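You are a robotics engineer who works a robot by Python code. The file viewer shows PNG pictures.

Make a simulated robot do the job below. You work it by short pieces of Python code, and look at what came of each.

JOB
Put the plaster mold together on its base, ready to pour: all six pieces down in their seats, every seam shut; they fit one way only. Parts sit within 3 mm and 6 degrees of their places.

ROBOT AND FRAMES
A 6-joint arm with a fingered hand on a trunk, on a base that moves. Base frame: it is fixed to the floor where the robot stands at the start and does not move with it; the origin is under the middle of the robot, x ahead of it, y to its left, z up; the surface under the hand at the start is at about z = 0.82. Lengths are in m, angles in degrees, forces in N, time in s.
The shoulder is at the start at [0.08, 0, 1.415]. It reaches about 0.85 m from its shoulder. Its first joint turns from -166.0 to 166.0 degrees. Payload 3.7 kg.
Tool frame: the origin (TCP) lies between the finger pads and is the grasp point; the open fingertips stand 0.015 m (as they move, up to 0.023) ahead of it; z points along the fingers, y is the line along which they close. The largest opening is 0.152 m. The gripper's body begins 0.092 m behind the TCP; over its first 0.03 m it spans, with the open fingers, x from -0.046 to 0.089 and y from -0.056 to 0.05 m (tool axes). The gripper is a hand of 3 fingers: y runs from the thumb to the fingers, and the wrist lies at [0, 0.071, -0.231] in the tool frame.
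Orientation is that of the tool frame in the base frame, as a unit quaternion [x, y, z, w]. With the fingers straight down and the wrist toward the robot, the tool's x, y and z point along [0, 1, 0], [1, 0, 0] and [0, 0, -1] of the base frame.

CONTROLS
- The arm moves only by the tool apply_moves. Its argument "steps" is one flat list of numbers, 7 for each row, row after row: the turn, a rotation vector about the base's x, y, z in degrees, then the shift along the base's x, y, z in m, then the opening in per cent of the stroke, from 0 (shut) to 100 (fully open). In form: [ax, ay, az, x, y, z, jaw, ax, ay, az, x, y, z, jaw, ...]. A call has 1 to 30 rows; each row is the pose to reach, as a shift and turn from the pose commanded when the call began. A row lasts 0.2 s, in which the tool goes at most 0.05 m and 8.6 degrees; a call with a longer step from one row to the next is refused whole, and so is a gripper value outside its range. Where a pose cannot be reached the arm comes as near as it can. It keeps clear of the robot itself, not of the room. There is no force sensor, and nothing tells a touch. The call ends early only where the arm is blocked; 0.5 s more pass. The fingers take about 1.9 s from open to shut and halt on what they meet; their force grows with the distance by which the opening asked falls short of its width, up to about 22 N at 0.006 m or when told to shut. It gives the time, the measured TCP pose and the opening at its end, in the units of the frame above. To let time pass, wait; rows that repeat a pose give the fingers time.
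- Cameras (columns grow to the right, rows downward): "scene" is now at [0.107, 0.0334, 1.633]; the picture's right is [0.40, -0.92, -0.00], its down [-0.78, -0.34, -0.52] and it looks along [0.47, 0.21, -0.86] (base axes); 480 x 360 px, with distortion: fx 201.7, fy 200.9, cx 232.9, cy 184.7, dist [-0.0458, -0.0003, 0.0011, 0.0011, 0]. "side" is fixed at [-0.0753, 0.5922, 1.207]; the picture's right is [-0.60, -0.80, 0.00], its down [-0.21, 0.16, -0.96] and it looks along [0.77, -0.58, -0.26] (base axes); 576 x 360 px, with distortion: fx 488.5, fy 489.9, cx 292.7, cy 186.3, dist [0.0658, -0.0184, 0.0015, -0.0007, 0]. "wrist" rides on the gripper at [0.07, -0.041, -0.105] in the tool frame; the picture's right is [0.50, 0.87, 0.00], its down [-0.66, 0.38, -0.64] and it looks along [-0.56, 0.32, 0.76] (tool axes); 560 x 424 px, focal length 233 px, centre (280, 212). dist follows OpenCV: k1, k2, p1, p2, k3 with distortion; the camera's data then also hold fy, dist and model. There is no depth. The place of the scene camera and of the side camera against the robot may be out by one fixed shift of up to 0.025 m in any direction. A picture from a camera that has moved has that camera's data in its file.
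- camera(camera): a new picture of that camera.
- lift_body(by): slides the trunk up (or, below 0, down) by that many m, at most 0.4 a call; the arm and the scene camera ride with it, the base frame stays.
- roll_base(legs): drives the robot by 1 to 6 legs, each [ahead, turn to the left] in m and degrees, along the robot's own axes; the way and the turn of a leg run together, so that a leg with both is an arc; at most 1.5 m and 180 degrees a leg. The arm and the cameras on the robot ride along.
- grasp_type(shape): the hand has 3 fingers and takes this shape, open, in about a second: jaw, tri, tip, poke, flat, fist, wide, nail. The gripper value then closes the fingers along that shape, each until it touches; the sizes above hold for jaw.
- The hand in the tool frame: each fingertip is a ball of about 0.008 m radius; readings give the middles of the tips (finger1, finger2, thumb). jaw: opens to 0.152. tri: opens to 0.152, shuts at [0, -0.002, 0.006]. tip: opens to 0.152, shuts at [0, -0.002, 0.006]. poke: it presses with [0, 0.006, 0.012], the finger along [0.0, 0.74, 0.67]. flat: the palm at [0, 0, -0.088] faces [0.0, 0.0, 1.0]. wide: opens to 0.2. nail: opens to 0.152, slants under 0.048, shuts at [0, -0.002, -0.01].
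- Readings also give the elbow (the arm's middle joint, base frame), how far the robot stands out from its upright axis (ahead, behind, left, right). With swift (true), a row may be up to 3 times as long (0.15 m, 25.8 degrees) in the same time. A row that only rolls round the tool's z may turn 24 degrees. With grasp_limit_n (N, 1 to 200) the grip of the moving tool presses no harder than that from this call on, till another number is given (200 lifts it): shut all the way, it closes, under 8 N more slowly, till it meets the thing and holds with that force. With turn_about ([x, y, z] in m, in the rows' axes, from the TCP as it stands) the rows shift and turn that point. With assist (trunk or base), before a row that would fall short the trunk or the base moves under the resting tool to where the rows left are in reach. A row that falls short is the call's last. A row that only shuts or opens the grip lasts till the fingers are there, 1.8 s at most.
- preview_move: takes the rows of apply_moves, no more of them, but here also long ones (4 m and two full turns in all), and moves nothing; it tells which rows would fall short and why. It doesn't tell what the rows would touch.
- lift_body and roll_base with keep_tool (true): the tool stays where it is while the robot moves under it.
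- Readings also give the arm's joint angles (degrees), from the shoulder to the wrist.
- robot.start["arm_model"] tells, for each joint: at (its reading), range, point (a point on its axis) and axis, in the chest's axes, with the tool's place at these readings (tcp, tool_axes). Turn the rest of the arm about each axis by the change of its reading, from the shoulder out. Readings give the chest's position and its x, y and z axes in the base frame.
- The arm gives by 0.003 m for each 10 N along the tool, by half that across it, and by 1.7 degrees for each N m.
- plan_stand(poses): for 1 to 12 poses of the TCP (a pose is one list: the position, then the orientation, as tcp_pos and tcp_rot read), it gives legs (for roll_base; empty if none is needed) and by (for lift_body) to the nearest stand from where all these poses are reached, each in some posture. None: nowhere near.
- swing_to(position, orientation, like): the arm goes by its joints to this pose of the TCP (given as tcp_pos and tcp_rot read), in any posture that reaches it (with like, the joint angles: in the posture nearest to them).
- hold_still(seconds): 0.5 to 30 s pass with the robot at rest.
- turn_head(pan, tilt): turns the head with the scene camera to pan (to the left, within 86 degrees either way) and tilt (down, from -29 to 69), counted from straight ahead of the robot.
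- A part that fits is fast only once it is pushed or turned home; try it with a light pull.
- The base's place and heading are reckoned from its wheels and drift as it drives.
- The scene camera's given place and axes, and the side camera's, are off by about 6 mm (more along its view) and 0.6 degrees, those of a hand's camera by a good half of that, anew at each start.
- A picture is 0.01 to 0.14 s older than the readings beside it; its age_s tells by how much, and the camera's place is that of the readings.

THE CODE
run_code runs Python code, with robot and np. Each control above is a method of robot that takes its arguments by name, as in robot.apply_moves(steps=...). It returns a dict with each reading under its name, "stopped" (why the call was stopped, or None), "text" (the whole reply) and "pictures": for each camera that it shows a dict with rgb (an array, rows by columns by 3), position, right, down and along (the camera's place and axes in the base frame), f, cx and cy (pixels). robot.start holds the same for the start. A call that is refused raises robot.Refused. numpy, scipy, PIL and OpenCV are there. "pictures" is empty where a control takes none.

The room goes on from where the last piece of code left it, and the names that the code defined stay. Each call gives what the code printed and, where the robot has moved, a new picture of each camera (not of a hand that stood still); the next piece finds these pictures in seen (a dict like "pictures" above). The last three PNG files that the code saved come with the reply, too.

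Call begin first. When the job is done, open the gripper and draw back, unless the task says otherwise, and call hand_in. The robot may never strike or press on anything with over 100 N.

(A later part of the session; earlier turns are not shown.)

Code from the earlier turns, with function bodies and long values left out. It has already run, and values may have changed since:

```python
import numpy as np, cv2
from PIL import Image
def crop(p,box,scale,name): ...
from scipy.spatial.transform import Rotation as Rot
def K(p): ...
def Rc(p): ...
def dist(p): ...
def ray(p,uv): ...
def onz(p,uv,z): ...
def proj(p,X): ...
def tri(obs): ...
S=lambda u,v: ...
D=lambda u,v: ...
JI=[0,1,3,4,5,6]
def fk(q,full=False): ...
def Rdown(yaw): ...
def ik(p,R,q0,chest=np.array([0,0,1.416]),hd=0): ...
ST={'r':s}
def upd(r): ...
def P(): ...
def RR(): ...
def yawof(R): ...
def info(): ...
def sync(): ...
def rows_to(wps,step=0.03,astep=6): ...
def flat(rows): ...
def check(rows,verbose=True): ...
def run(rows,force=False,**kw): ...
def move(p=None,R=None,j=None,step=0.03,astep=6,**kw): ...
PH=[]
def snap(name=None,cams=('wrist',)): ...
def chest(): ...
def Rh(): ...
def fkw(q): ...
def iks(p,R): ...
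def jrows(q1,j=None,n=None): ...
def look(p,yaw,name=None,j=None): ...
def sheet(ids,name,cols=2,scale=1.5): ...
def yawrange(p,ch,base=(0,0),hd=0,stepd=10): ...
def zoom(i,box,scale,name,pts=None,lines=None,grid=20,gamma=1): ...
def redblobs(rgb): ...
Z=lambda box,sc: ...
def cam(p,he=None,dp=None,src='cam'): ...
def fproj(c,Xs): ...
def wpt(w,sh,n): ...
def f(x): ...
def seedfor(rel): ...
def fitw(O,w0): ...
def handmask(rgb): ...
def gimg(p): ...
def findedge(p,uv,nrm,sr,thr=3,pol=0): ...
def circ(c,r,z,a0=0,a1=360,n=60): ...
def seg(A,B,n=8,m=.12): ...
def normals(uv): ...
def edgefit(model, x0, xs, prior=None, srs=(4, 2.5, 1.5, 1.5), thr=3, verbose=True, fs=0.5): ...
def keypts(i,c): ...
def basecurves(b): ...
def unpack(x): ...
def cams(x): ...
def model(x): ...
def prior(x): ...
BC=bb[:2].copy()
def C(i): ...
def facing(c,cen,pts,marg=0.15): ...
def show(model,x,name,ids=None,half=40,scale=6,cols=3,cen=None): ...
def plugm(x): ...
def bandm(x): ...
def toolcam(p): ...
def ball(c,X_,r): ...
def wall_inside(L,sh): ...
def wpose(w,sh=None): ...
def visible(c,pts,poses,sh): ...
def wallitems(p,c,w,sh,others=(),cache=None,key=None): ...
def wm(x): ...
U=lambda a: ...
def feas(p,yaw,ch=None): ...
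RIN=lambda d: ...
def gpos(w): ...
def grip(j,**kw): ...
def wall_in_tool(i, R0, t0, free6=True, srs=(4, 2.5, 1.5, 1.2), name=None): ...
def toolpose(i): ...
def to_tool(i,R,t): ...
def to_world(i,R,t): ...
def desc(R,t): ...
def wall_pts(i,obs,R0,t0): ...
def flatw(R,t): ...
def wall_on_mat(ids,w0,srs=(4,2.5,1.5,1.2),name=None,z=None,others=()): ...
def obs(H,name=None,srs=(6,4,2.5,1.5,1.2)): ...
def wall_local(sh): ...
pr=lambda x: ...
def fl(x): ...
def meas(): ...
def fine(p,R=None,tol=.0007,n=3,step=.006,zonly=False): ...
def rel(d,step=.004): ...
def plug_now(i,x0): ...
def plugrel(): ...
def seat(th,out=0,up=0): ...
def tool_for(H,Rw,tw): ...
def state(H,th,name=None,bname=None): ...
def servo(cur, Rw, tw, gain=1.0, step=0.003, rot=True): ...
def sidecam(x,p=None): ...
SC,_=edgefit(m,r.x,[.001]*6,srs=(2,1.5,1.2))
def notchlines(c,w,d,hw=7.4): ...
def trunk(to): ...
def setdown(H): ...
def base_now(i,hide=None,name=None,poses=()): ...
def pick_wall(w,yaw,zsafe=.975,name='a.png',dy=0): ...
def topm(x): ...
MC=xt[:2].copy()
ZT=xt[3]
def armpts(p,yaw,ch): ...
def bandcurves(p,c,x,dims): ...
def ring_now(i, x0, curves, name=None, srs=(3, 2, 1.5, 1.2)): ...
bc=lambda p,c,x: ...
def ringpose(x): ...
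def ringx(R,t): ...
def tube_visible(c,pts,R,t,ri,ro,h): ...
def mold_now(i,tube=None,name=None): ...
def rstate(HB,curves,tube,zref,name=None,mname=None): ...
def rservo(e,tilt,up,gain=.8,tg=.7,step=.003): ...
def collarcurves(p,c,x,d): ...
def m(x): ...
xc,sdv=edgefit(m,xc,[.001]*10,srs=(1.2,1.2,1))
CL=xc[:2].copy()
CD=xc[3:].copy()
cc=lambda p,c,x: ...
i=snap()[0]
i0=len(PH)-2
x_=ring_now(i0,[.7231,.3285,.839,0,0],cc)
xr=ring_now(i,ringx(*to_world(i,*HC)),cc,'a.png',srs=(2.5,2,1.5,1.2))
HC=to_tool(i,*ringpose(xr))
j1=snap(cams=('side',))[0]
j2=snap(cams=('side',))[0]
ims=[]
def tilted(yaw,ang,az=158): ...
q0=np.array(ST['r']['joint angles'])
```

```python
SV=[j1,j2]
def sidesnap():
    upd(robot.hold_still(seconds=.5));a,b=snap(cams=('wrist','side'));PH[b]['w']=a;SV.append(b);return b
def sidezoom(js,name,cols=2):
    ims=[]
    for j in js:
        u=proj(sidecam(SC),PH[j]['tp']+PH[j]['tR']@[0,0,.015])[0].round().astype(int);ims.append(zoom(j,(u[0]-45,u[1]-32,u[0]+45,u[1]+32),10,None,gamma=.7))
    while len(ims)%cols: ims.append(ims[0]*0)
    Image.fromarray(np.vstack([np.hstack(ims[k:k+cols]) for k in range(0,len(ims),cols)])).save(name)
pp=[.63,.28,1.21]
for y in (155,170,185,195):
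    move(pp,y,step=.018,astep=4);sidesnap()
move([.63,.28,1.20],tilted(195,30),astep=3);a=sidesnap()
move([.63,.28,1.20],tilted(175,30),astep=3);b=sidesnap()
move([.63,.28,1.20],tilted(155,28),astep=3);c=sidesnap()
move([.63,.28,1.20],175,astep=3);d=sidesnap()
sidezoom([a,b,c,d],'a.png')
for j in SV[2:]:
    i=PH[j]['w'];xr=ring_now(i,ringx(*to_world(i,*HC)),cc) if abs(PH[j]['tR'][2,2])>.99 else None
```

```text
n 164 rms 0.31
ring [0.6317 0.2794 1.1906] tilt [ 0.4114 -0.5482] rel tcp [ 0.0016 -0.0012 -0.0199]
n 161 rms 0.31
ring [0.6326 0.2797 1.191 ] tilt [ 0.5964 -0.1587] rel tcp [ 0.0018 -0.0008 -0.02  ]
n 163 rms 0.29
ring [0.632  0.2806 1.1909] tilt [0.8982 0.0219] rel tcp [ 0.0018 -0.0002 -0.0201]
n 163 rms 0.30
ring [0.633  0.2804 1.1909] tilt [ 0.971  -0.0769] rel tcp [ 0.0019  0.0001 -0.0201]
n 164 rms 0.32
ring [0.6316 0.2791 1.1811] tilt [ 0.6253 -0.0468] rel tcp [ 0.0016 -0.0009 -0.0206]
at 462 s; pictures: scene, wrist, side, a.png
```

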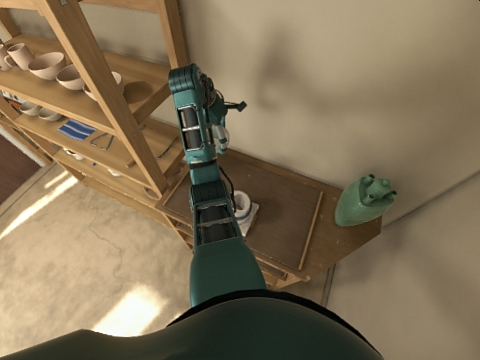

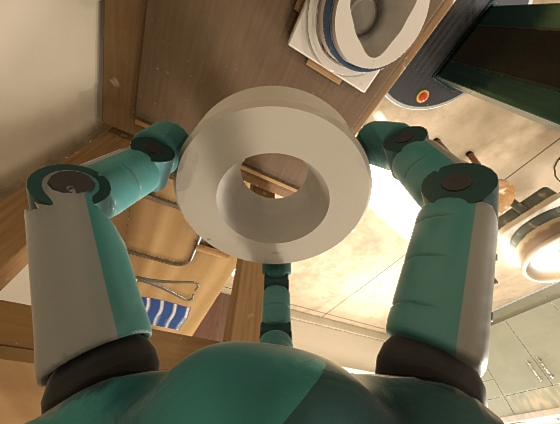

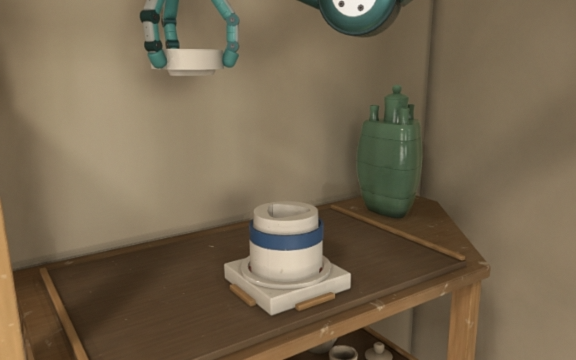

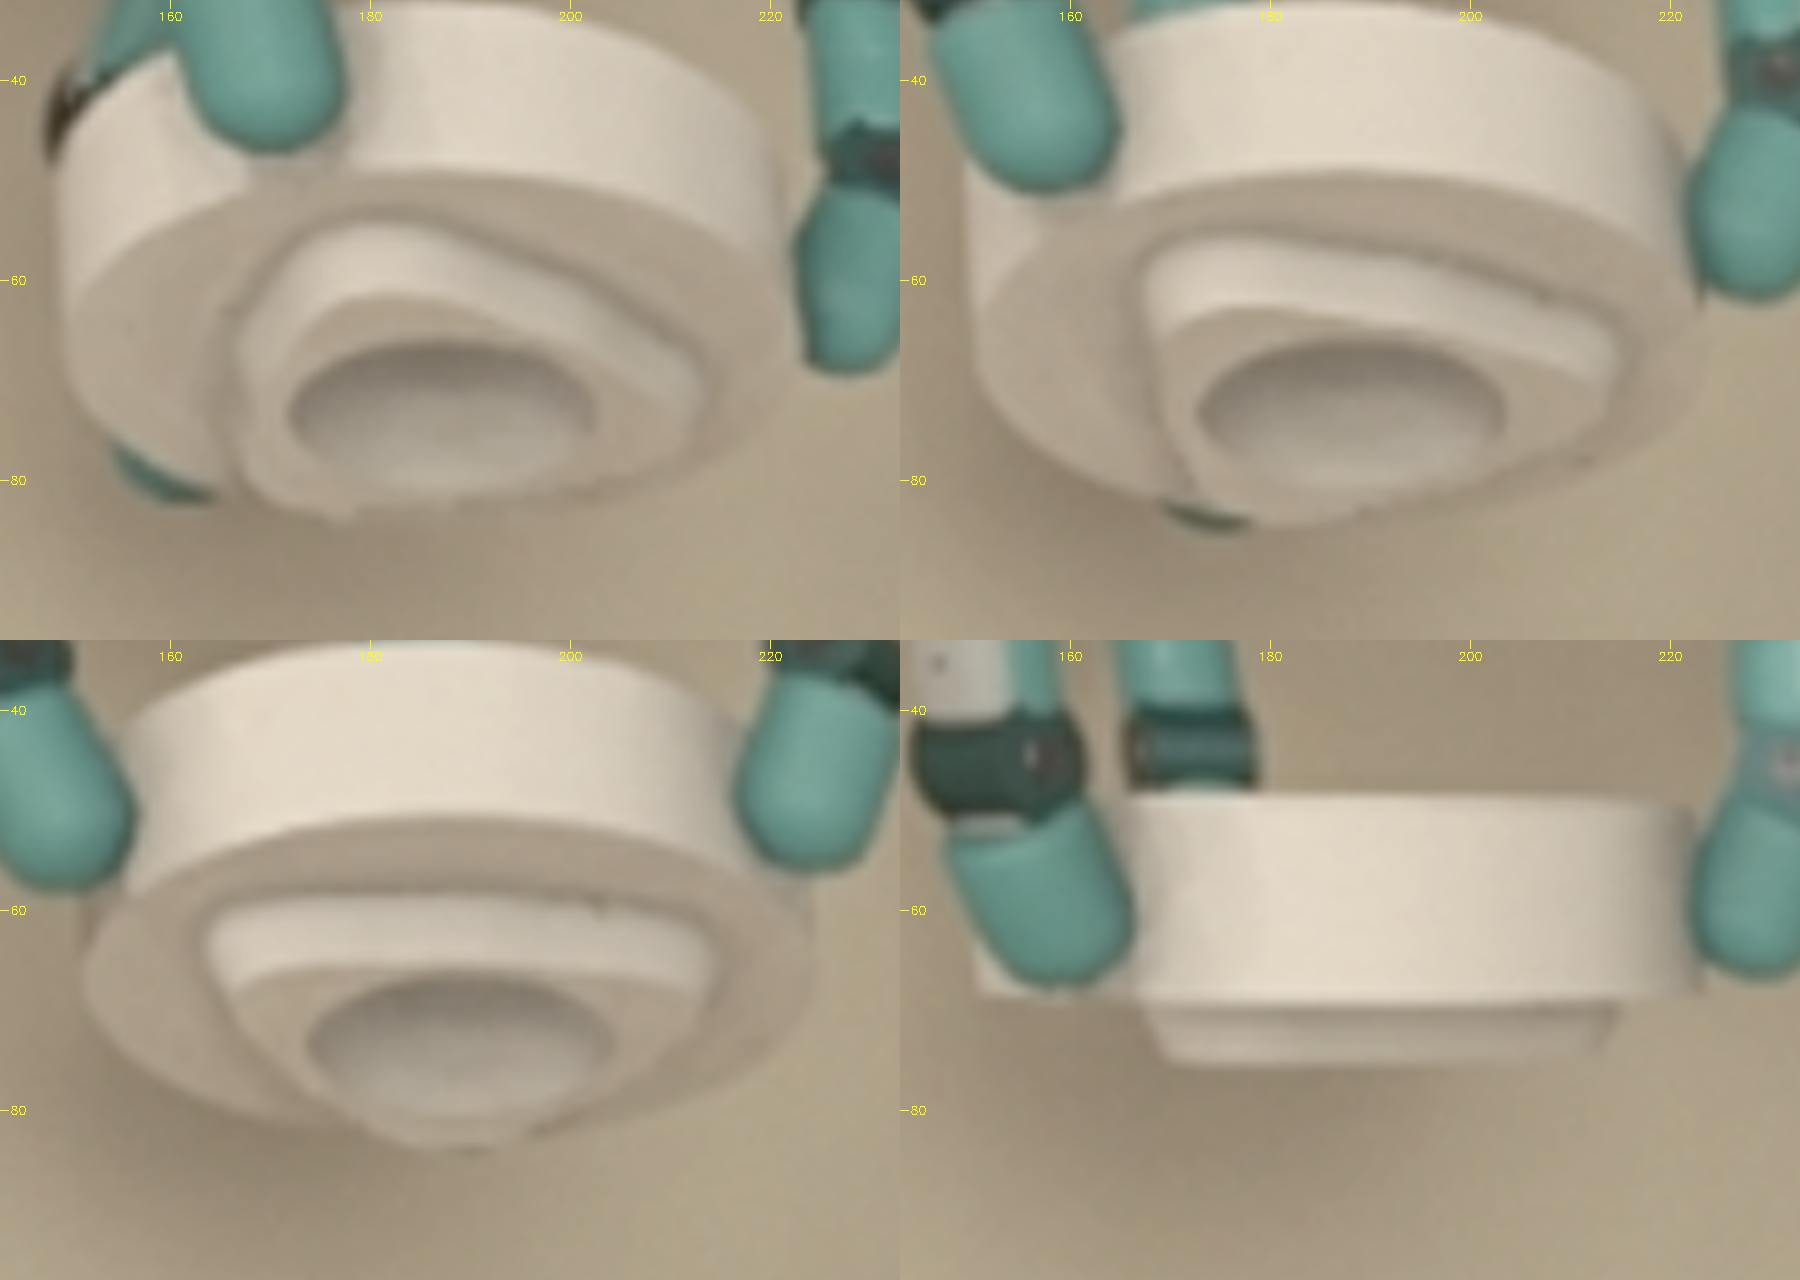

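```python
scm=sidecam(SC)
def lobes(al,c_,z,n=72):
    a=np.linspace(0,360,n,endpoint=False);d=(a+60)%120-60;r=RIN(d)-c_
    return np.c_[r*np.cos(np.radians(a+al)),r*np.sin(np.radians(a+al)),np.full(n,z)]
for j in SV:
    if 'w' not in PH[j]: PH[j]['w']=None
def handframe(j):
    Rt=toolpose(PH[j]['w'])[0] if PH[j]['w'] else PH[j]['tR']
    return Rt@Rdown(0).T, PH[j]['tp']+Rt@HC[1]     # z up, x along the hand's yaw
TJ=SV[6:9];LJ=SV[:6]+SV[9:]
def sm(x):
    al,c1,c2,hs=x[:4];out=[]
    for k,j in enumerate(TJ+LJ):
        R,t=handframe(j);Rs=Rc(scm);t=t+Rs[:,0]*x[4+2*k]+Rs[:,1]*x[5+2*k];cl=R.T@(scm['position']-t);cl2=cl[:2]/np.linalg.norm(cl[:2])
        W_=lambda L:proj(scm,L@R.T+t);fr=lambda L,m_:(L[:,:2]@cl2)/np.linalg.norm(L[:,:2],axis=1)>m_
        b=circ((0,0),.0522,0,n=60);root=lobes(al,c1,0);tip=lobes(al,c2,-hs);side=np.array([-cl2[1],cl2[0],0])
        out+=[(PH[j],W_(b),fr(b,.3))]+[(PH[j],W_(seg(sg*.0522*side,sg*.0522*side+[0,0,.025],6)),None) for sg in(1,-1)]
        if j in TJ: out+=[(PH[j],W_(root),fr(root,.1)),(PH[j],W_(tip),fr(tip,.0)),(PH[j],W_(circ((0,0),.0219,-hs,n=30)),None)]
        else:
            out+=[(PH[j],W_(tip),fr(tip,.6))]
            for sg in(1,-1):
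                r2=lobes(al,c1,0,720);t2=lobes(al,c2,-hs,720);out.append((PH[j],W_(seg(r2[(r2@side*sg).argmax()],t2[(t2@side*sg).argmax()],6,.2)),None))
    return out
n=len(TJ+LJ)
x0=np.r_[0,.001,.004,.0095,np.zeros(2*n)]
xs_,sdv=edgefit(sm,x0,[1,.001,.001,.001]+[.001]*(2*n),prior=lambda x:x[4:]/.003*.5,srs=(3,2,1.5,1.2),thr=1.5);print(xs_,sdv[:4])
show(sm,xs_,'a.png',half=42,scale=7,cols=3)
```

```text
n 720 rms 0.26
[ 7.4532  0.0021  0.0038  0.0091 -0.0018  0.001  -0.0013  0.001  -0.     -0.0007  0.0003 -0.0004 -0.0006 -0.001  -0.0019 -0.0016 -0.0006 -0.0005
  0.0014 -0.0012  0.0004 -0.0001 -0.0001 -0.0003] [0.5612 0.0002 0.0002 0.0001]
at 462 s; pictures: none, as the robot has not moved
```

```python
for a0 in (3,8,12):
    x0=xs_.copy();x0[0]=a0
    xs2,sdv=edgefit(sm,x0,[1,.001,.001,.001]+[.001]*(2*n),prior=lambda x:x[4:]/.003*.5,srs=(2,1.5,1.2),thr=1.5);print(a0,xs2[:4],sdv[:4])
show(sm,xs2,'b.png',ids=TJ+[LJ[0],LJ[1],LJ[3]],half=40,scale=7,cols=3)
```

```text
n 717 rms 0.26
3 [7.4374 0.0022 0.0038 0.0091] [0.5599 0.0002 0.0002 0.0001]
n 723 rms 0.27
8 [7.5147 0.002  0.0037 0.0091] [0.5611 0.0002 0.0002 0.0001]
n 722 rms 0.27
12 [7.4915 0.0021 0.0037 0.0091] [0.5615 0.0002 0.0002 0.0001]
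at 462 s; pictures: b.png
```

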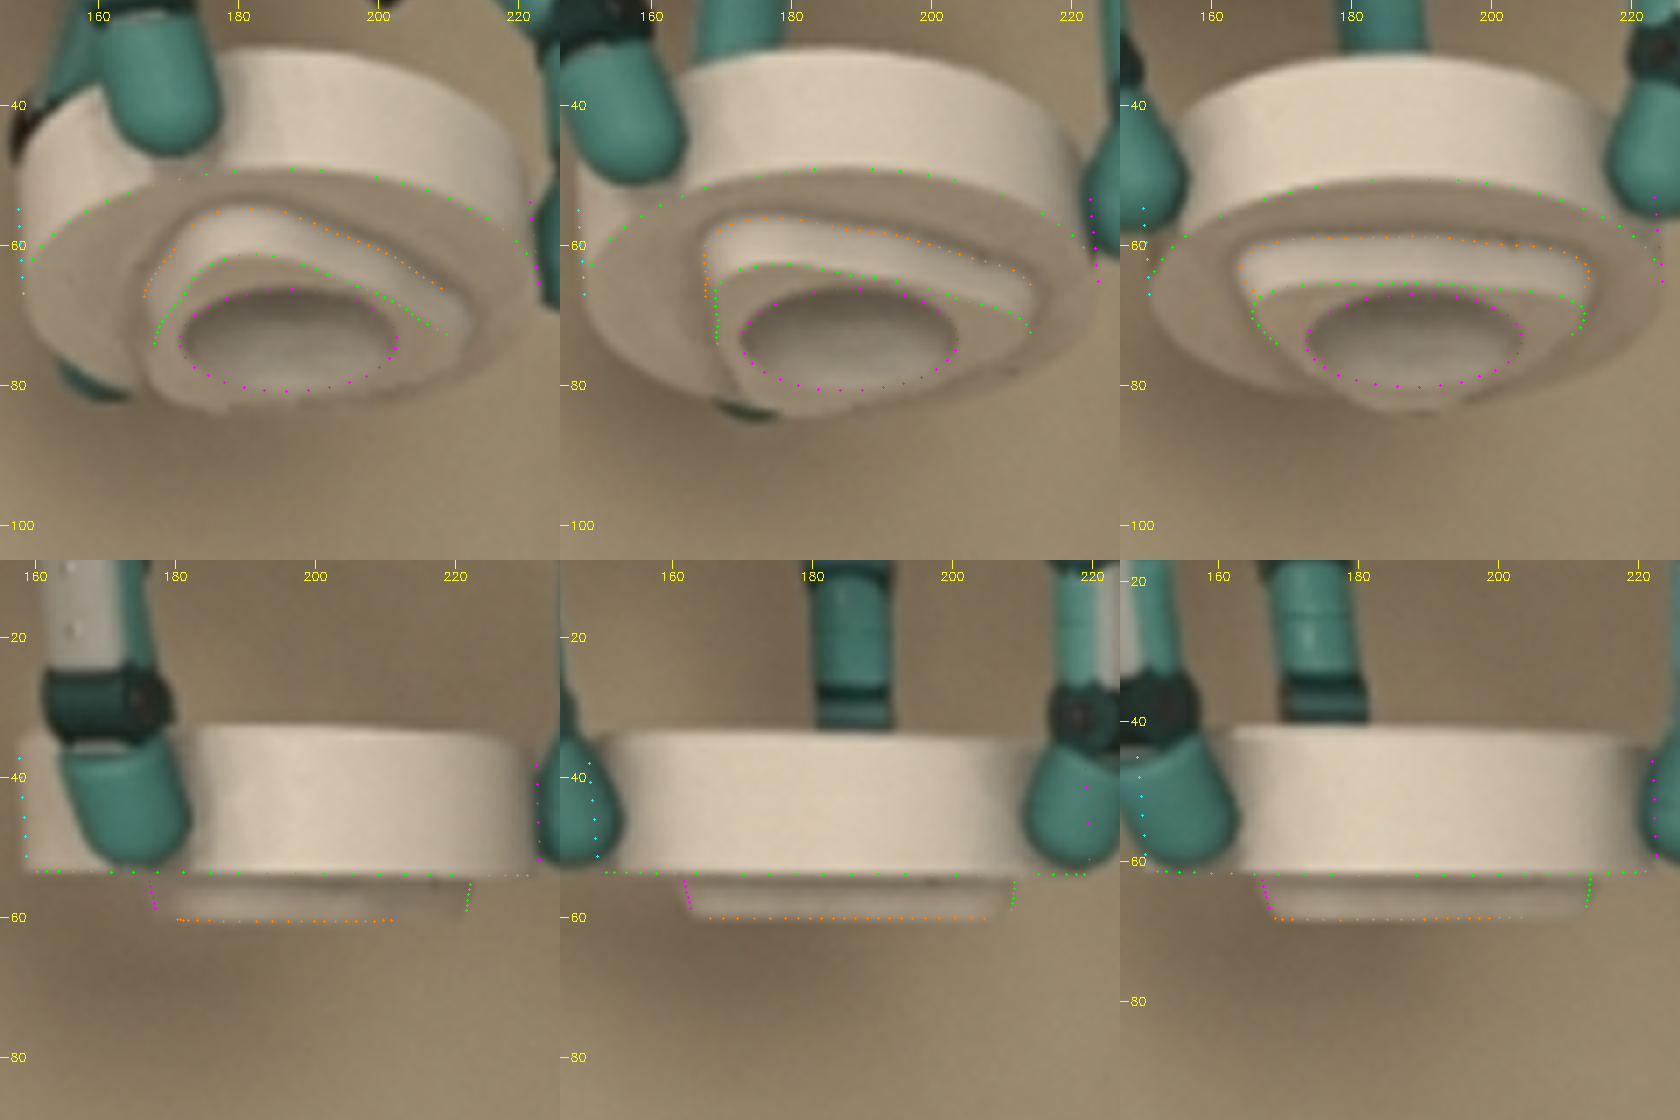

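```python
i=PH[SV[-1]]['w'];xr=ring_now(i,ringx(*to_world(i,*HC)),cc);HC=to_tool(i,*ringpose(xr))
YC=178.3-7.5;TC=(.022,.0522,.027)
tg=np.r_[MC,ZT+.024]-Rdown(YC)@HC[1]
move([.60,.22,1.10],YC,step=.02);move(tg+[0,0,.03],YC,step=.018);move(tg,YC,step=.008);upd(robot.hold_still(seconds=.5))
HC,e,tl=rstate(HC,cc,TC,ZT,'a.png','b.png');info()
```

```text
n 164 rms 0.32
ring [0.6316 0.2791 1.1811] tilt [ 0.6253 -0.0468] rel tcp [ 0.0016 -0.0009 -0.0206]
193 ring-mold mm [ 0.5  0.1 24.8] tilt [ 0.91 -0.54] bs [-0.3 -0.5 -0.2] cmd-meas [-0.3  0.  -1.1] rel tcp [  1.6  -0.8 -20.9] ['n 166 rms 0.30', 'n 83 rms 0.28']
t 466.9 tcp [0.5544 0.1596 1.0034] yaw 170.75 z [ 0.0046  0.0039 -1.    ] gap 0.0981 q [-28.5, 12.4, 0.0, 104.3, -23.3, -83.4, -146.4] chest [0.0904, -0.0014, 1.473]
at 467 s; pictures: scene, wrist, side, a.png, b.png
```

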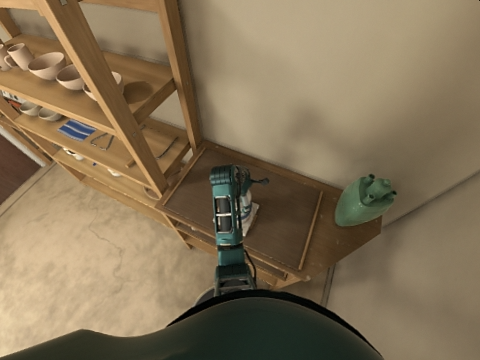

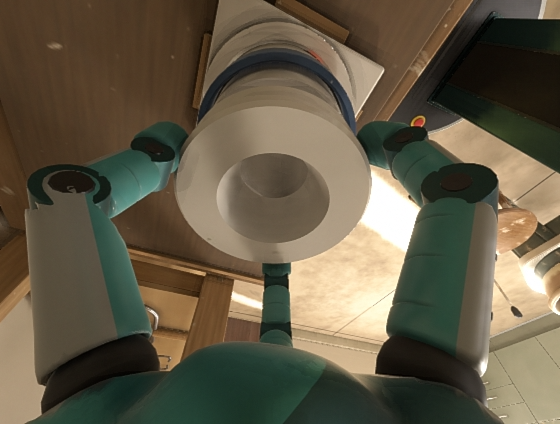

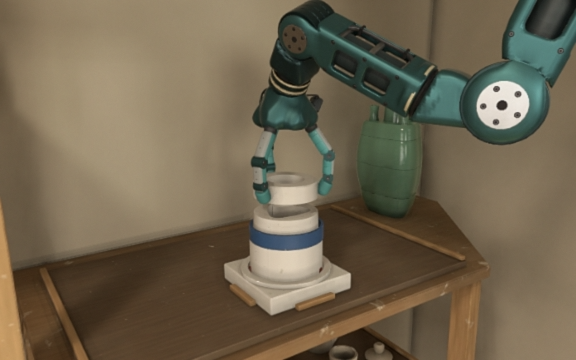

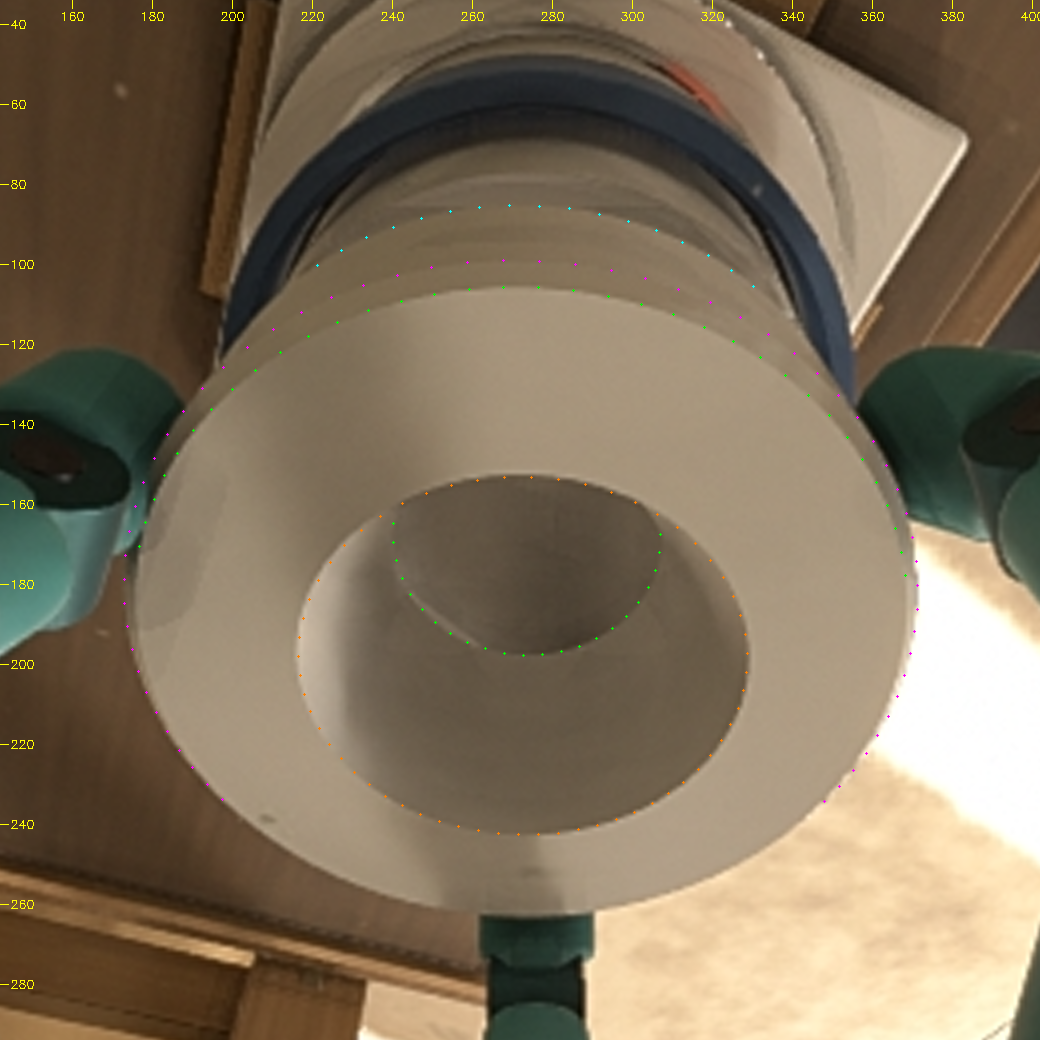

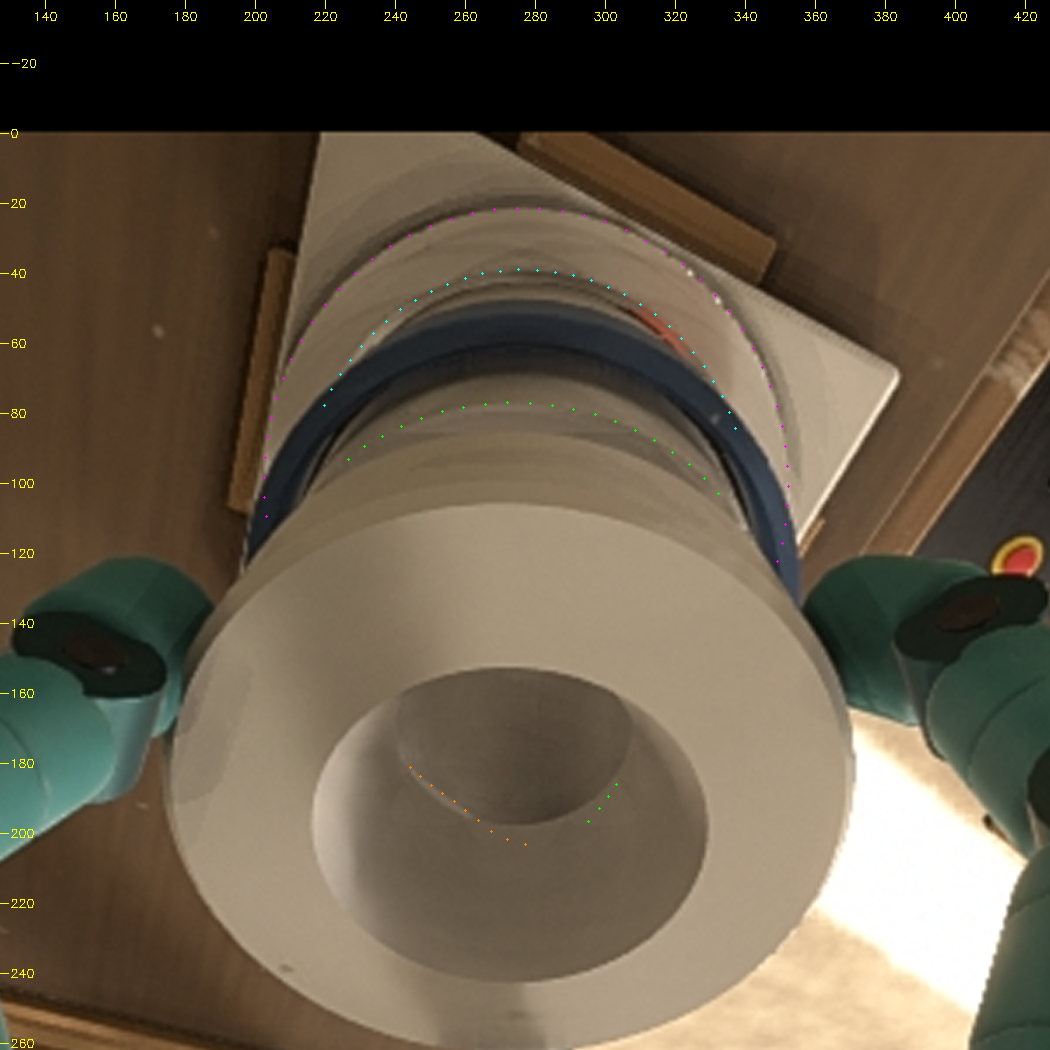

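```python
rservo(e,tl,.013,gain=.7,tg=.8,step=.004);HC,e,tl=rstate(HC,cc,TC,ZT)
rservo(e,tl,.006,gain=.5,tg=.5,step=.002);HC,e,tl=rstate(HC,cc,TC,ZT)
if abs(e[2]-.006)<.002:
    rservo(e,tl,.0005,gain=.5,tg=.3,step=.002);HC,e,tl=rstate(HC,cc,TC,ZT)
info();j=snap(cams=('side',))[0];zoom(j,(235,160,340,265),9,'a.png')
```

```text
194 ring-mold mm [-0.4  0.3 13.4] tilt [ 0.21 -0.33] bs [ 0.1  0.3 -0.7] cmd-meas [ 0.2 -0.2 -1.6] rel tcp [  1.6  -1.  -21. ] ['n 171 rms 0.29', 'n 84 rms 0.29']
195 ring-mold mm [-1.3 -0.   4.6] tilt [-0.02  0.27] bs [0.7 0.1 0.2] cmd-meas [ 1.1 -0.  -0.2] rel tcp [  1.3  -1.  -21. ] ['n 174 rms 0.29', 'n 65 rms 0.26']
196 ring-mold mm [0.5 0.1 1.5] tilt [0.16 0.14] bs [0.4 0.4 0.8] cmd-meas [-0.  -0.1 -1.3] rel tcp [  1.3  -1.  -21. ] ['n 169 rms 0.32', 'n 66 rms 0.27']
t 472.0 tcp [0.5553 0.1594 0.9817] yaw 170.83 z [-0.0081 -0.0121 -0.9999] gap 0.0981 q [-28.7, 12.1, 0.0, 99.8, -23.9, -79.9, -144.9] chest [0.0903, -0.0012, 1.473]
at 472 s; pictures: scene, wrist, side, a.png
```

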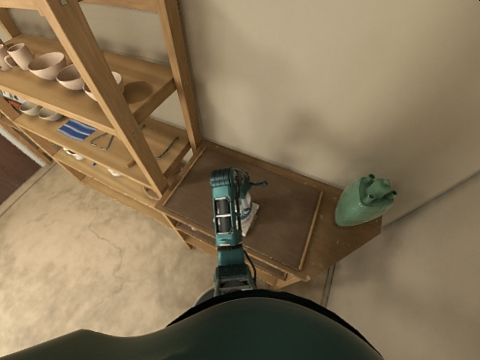

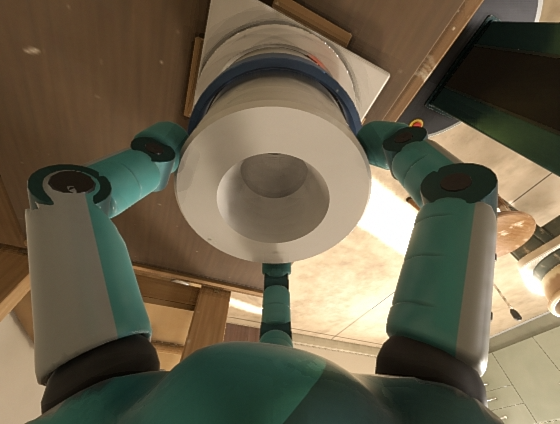

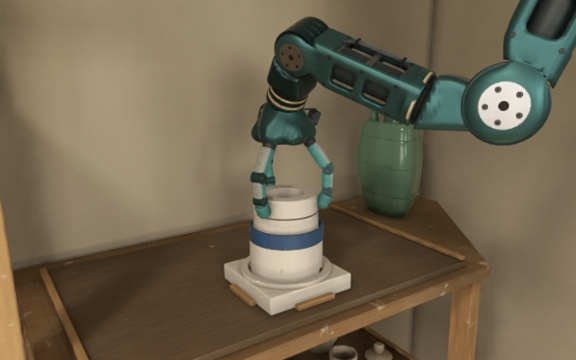

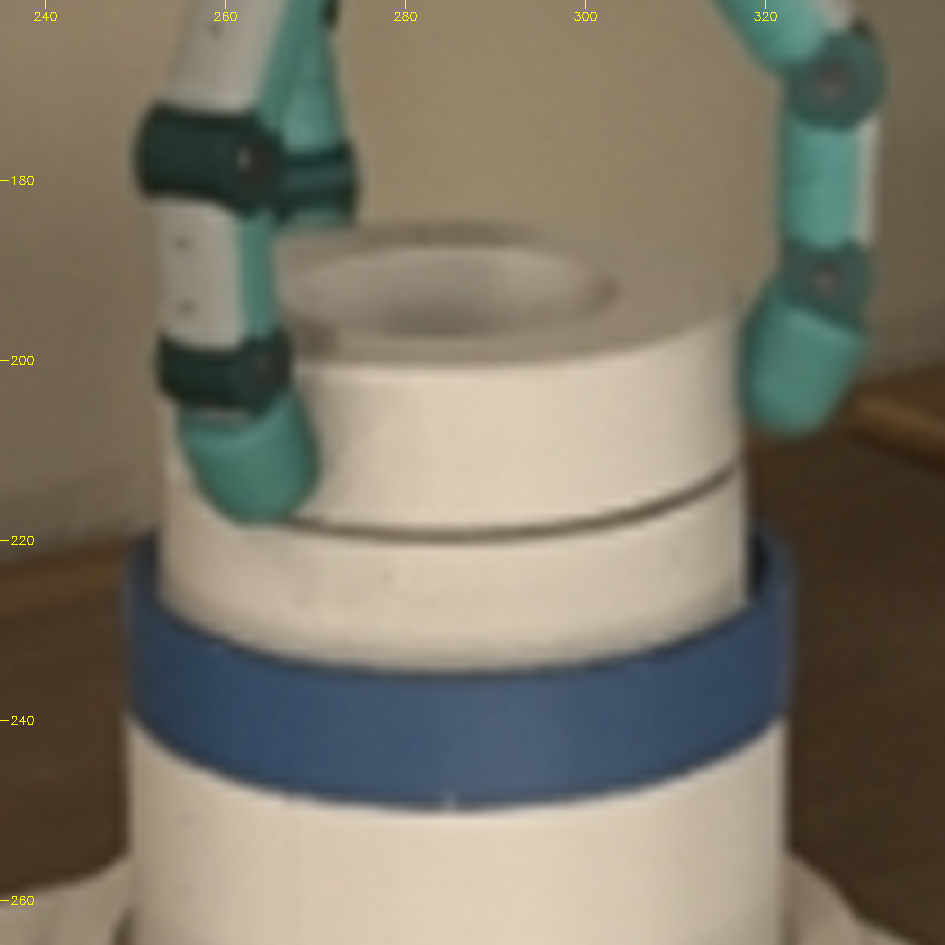

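```python
rel([0,0,-.002],step=.001);HC,e,tl=rstate(HC,cc,TC,ZT);j1=snap(cams=('side',))[0]
rel([0,0,-.0015],step=.001);HC,e,tl=rstate(HC,cc,TC,ZT);j2=snap(cams=('side',))[0];print(ST['r']['fingertips'])
Image.fromarray(np.hstack([zoom(j,(240,170,335,265),9,None) for j in (j1,j2)])).save('a.png')
```

```text
198 ring-mold mm [ 0.4  0.5 -0.8] tilt [-0.08  0.1 ] bs [ 0.8  0.3 -0.2] cmd-meas [-0.  -0.4 -1.1] rel tcp [  1.2  -0.9 -21.1] ['n 162 rms 0.28', 'n 65 rms 0.29']
200 ring-mold mm [ 0.1  0.2 -1.3] tilt [ 0.17 -0.22] bs [ 0.3  0.  -0.2] cmd-meas [ 0.4 -0.  -1.9] rel tcp [  1.3  -0.9 -20.9] ['n 168 rms 0.31', 'n 66 rms 0.29']
[[0.0493, 0.0276, 0.0067], [-0.0483, 0.0286, 0.0067], [-0.0005, -0.0603, 0.0055]]
at 475 s; pictures: scene, wrist, side, a.png
```

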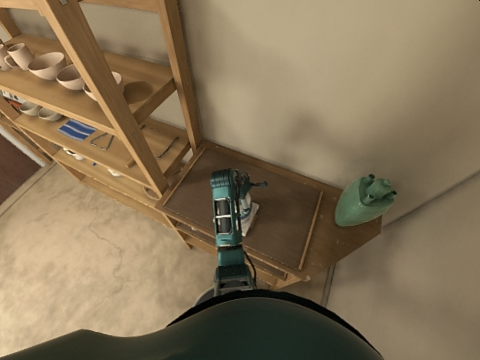

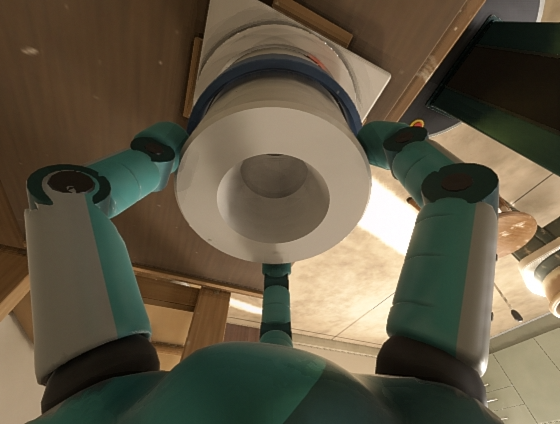

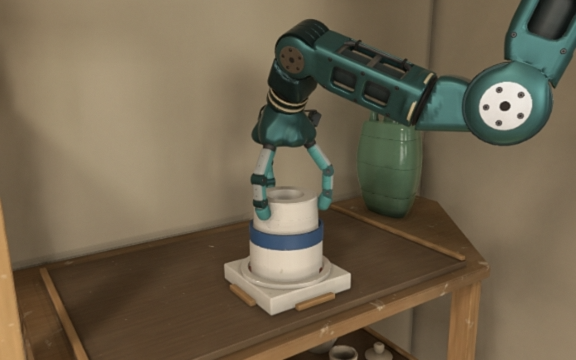

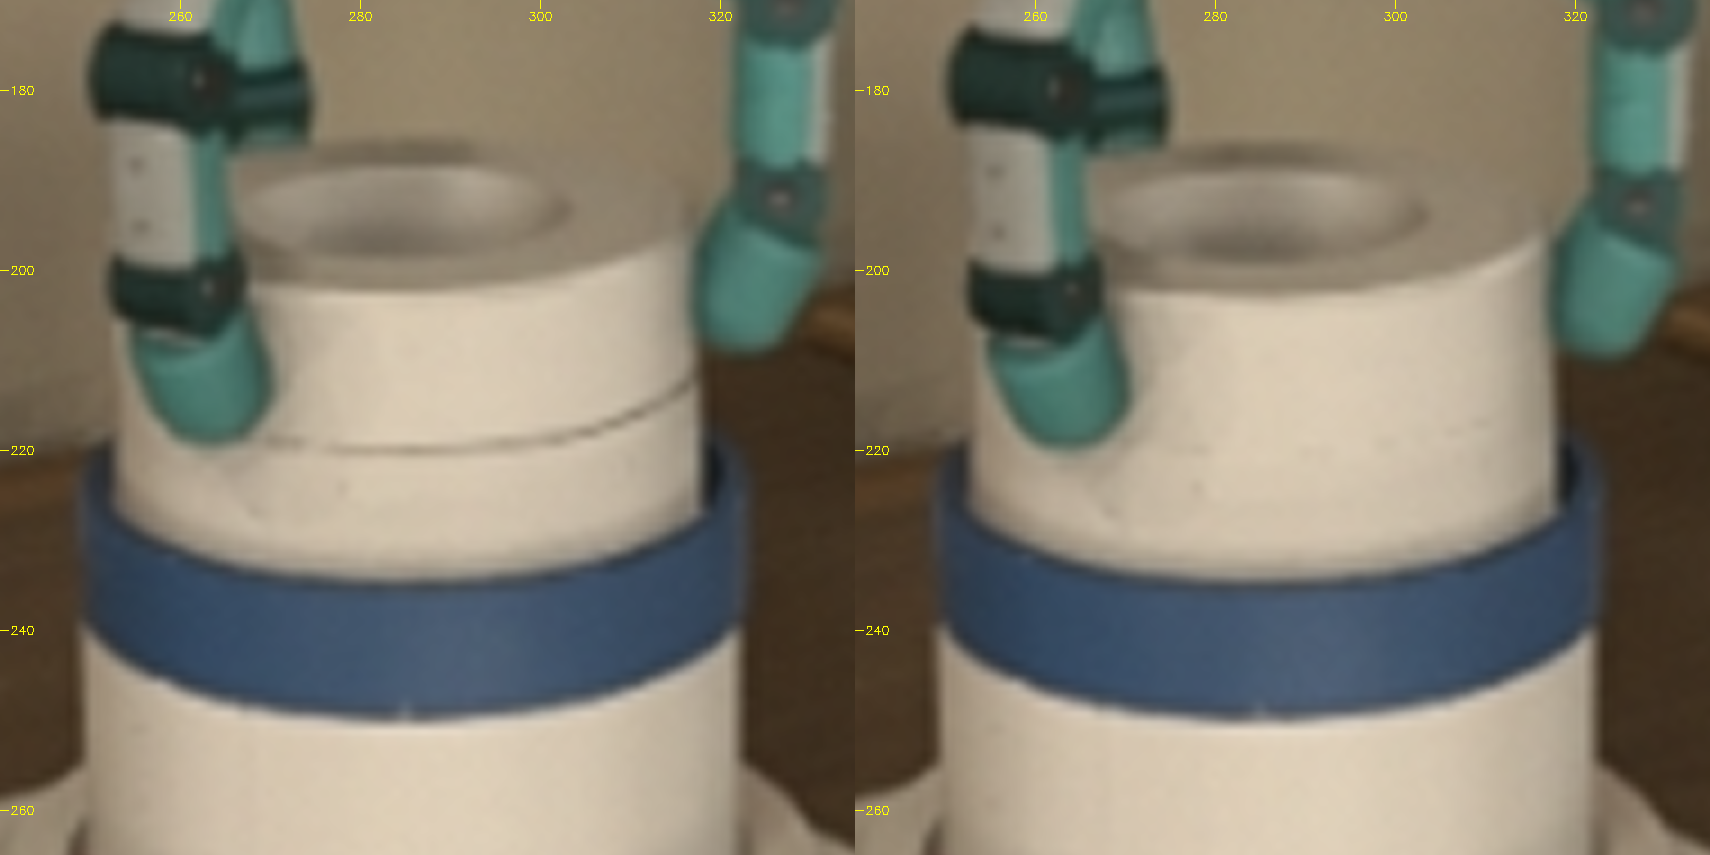

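```python
grip(73);grip(100);move([*MC,1.04],171,step=.015)
V=[look([*MC,1.04],178),look([*MC,1.04],135),look([.575,.10,1.03],178),look([.535,.10,1.03],128)]
for i in V[:2]:
    xr=ring_now(i,[*MC,ZT-.001,0,0],cc);bs=mold_now(i,ringpose(xr)+TC);print('collar - mold mm',np.round((xr[:3]-bs-np.r_[MC,ZT])*1000,1),'vs base',np.round((xr[:2]-bs[:2]-BC)*1000,1))
ims=[]
for i in V:
    u=fproj(C(i),np.r_[MC,.94])[0].round().astype(int);ims.append(zoom(i,(u[0]-105,u[1]-95,u[0]+105,u[1]+105),4,None))
Image.fromarray(np.vstack([np.hstack(ims[:2]),np.hstack(ims[2:])])).save('a.png')
move([.52,0.0,1.13],150,step=.025);upd(robot.hold_still(seconds=2));info()
j=snap(cams=('side',))[0];zoom(j,(215,170,365,320),7,'b.png')
```

```text
gap 0.109 [[0.055, 0.0321, 0.007], [-0.055, 0.0317, 0.0065], [-0.0006, -0.0646, 0.0066]]
gap 0.1508 [[0.0726, 0.0421, 0.0058], [-0.0722, 0.0416, 0.0058], [-0.0001, -0.0833, 0.0055]]
202 None [0.5574 0.1587 1.0407] 178.05
203 None [0.5564 0.1591 1.0404] 135.03
204 None [0.5751 0.1016 1.0313] 177.89
205 None [0.5353 0.1006 1.0307] 128.17
n 195 rms 0.28
ring [0.5568 0.1594 0.9575] tilt [-0.004  -0.2264] rel tcp [-0.0005  0.0005 -0.0837]
n 65 rms 0.32
collar - mold mm [ 0.2 -0.  -1. ] vs base [ 0.6 -0.5]
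n 202 rms 0.27
ring [0.5572 0.1591 0.9582] tilt [-0.0732  0.2165] rel tcp [ 0.0009 -0.0004 -0.0825]
n 68 rms 0.28
collar - mold mm [ 0.6  0.  -1.2] vs base [ 1.  -0.4]
t 492.4 tcp [ 0.5204 -0.0001  1.1305] yaw 150.16 z [ 0.0072 -0.0005 -1.    ] gap 0.1508 q [-7.1, 15.6, 0.0, 133.7, -24.9, -112.9, -160.3] chest [0.0893, -0.0017, 1.473]
at 492 s; pictures: scene, wrist, side, a.png, b.png
```

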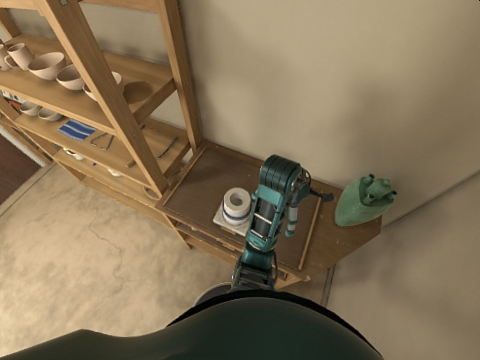

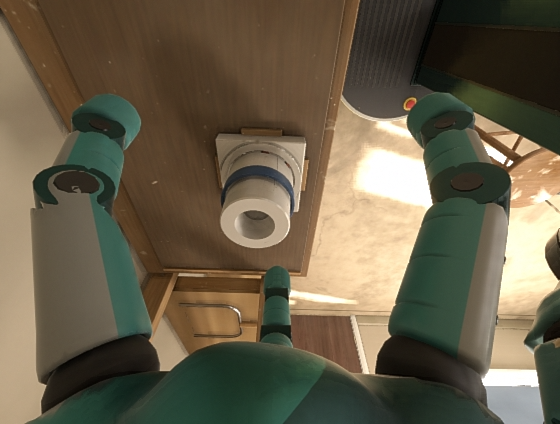

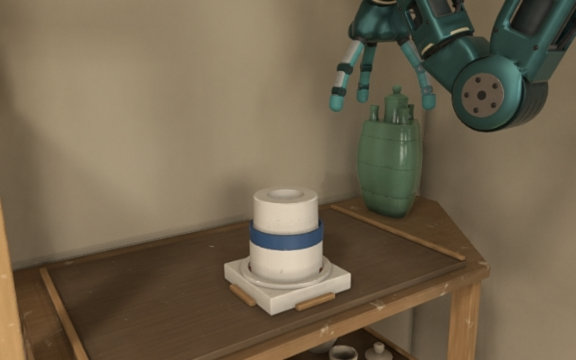

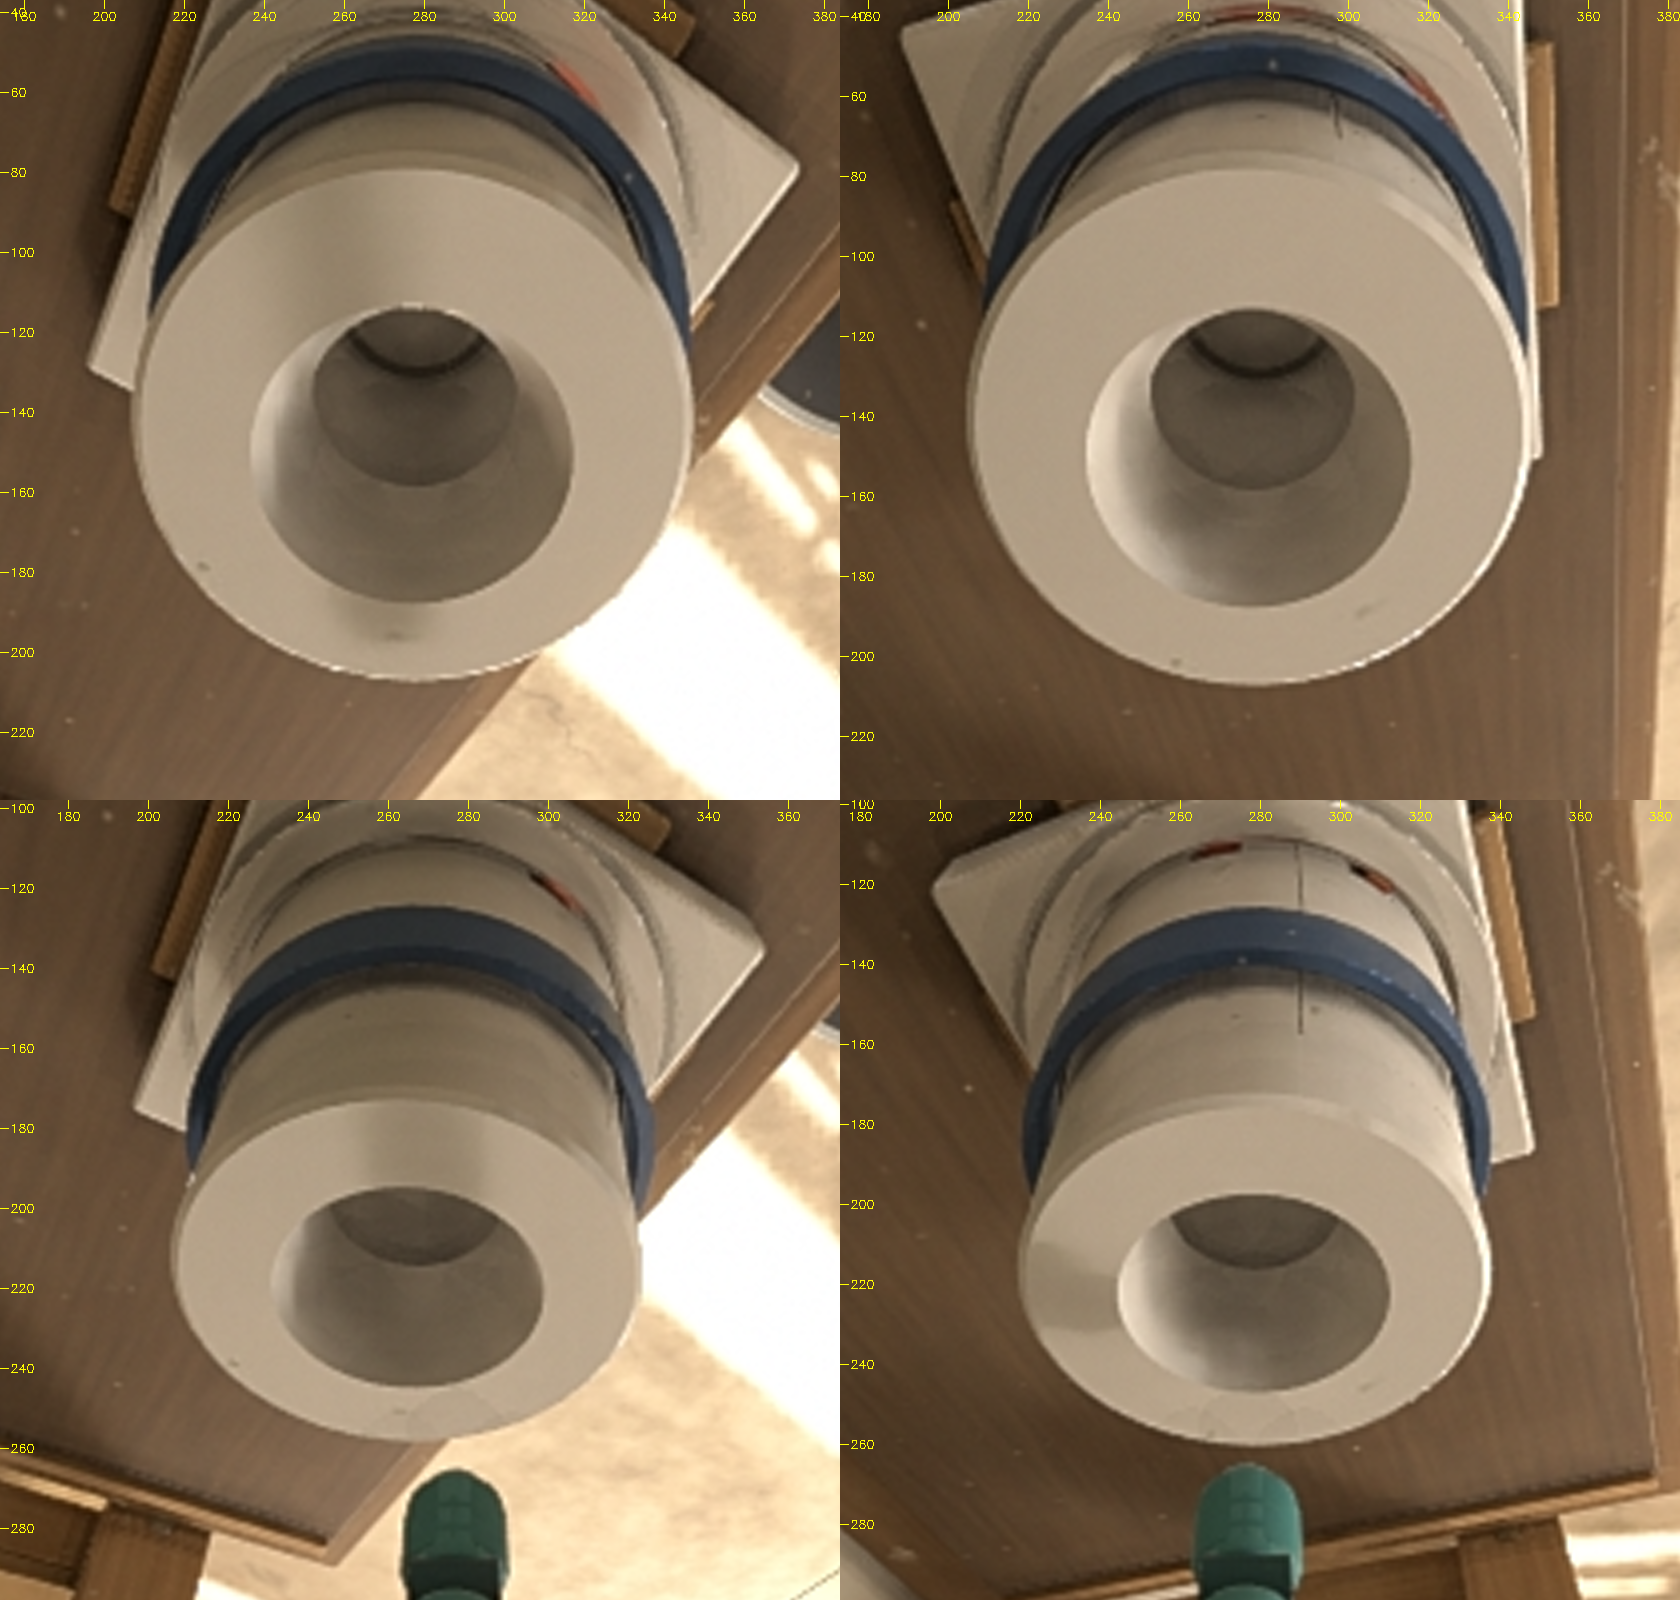

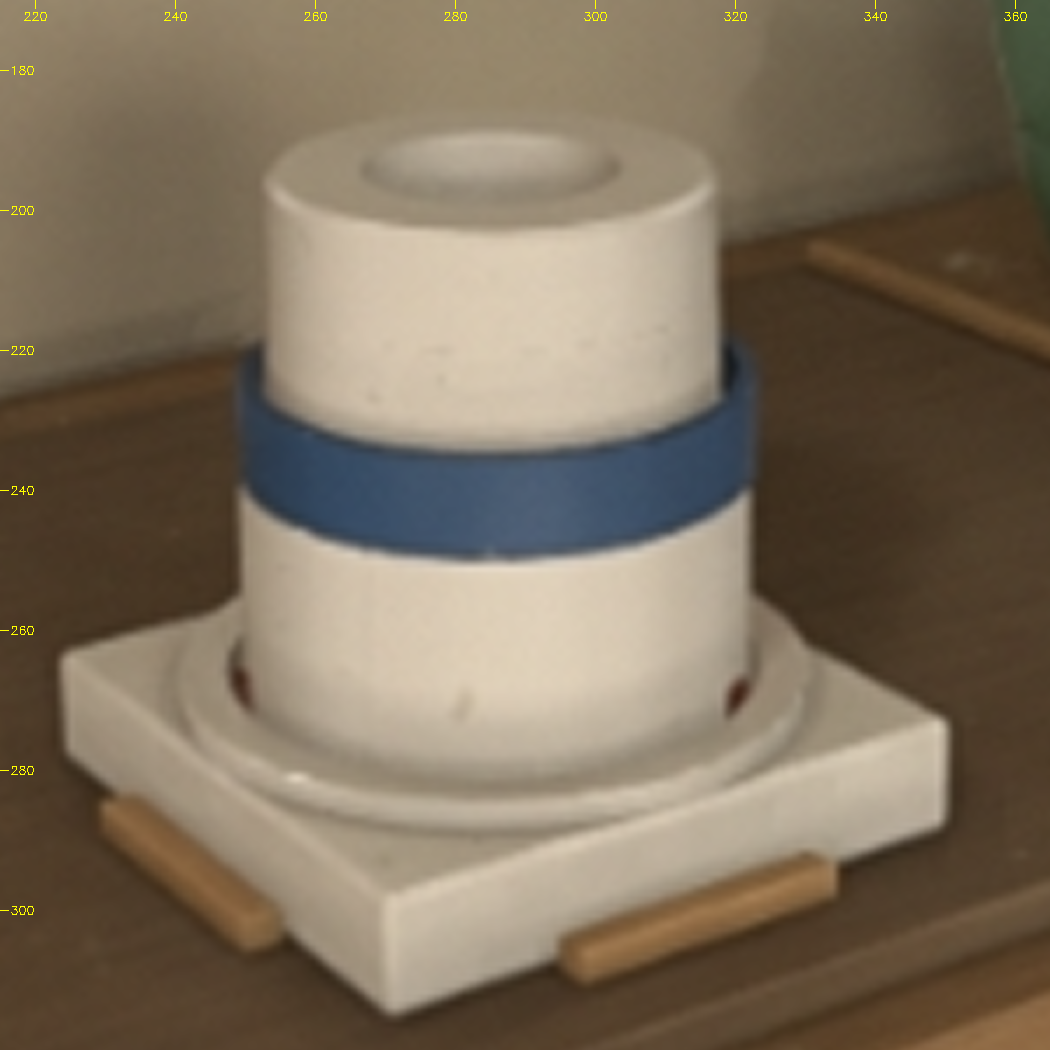

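Request:
hand_in()

```text
Handed in.
```

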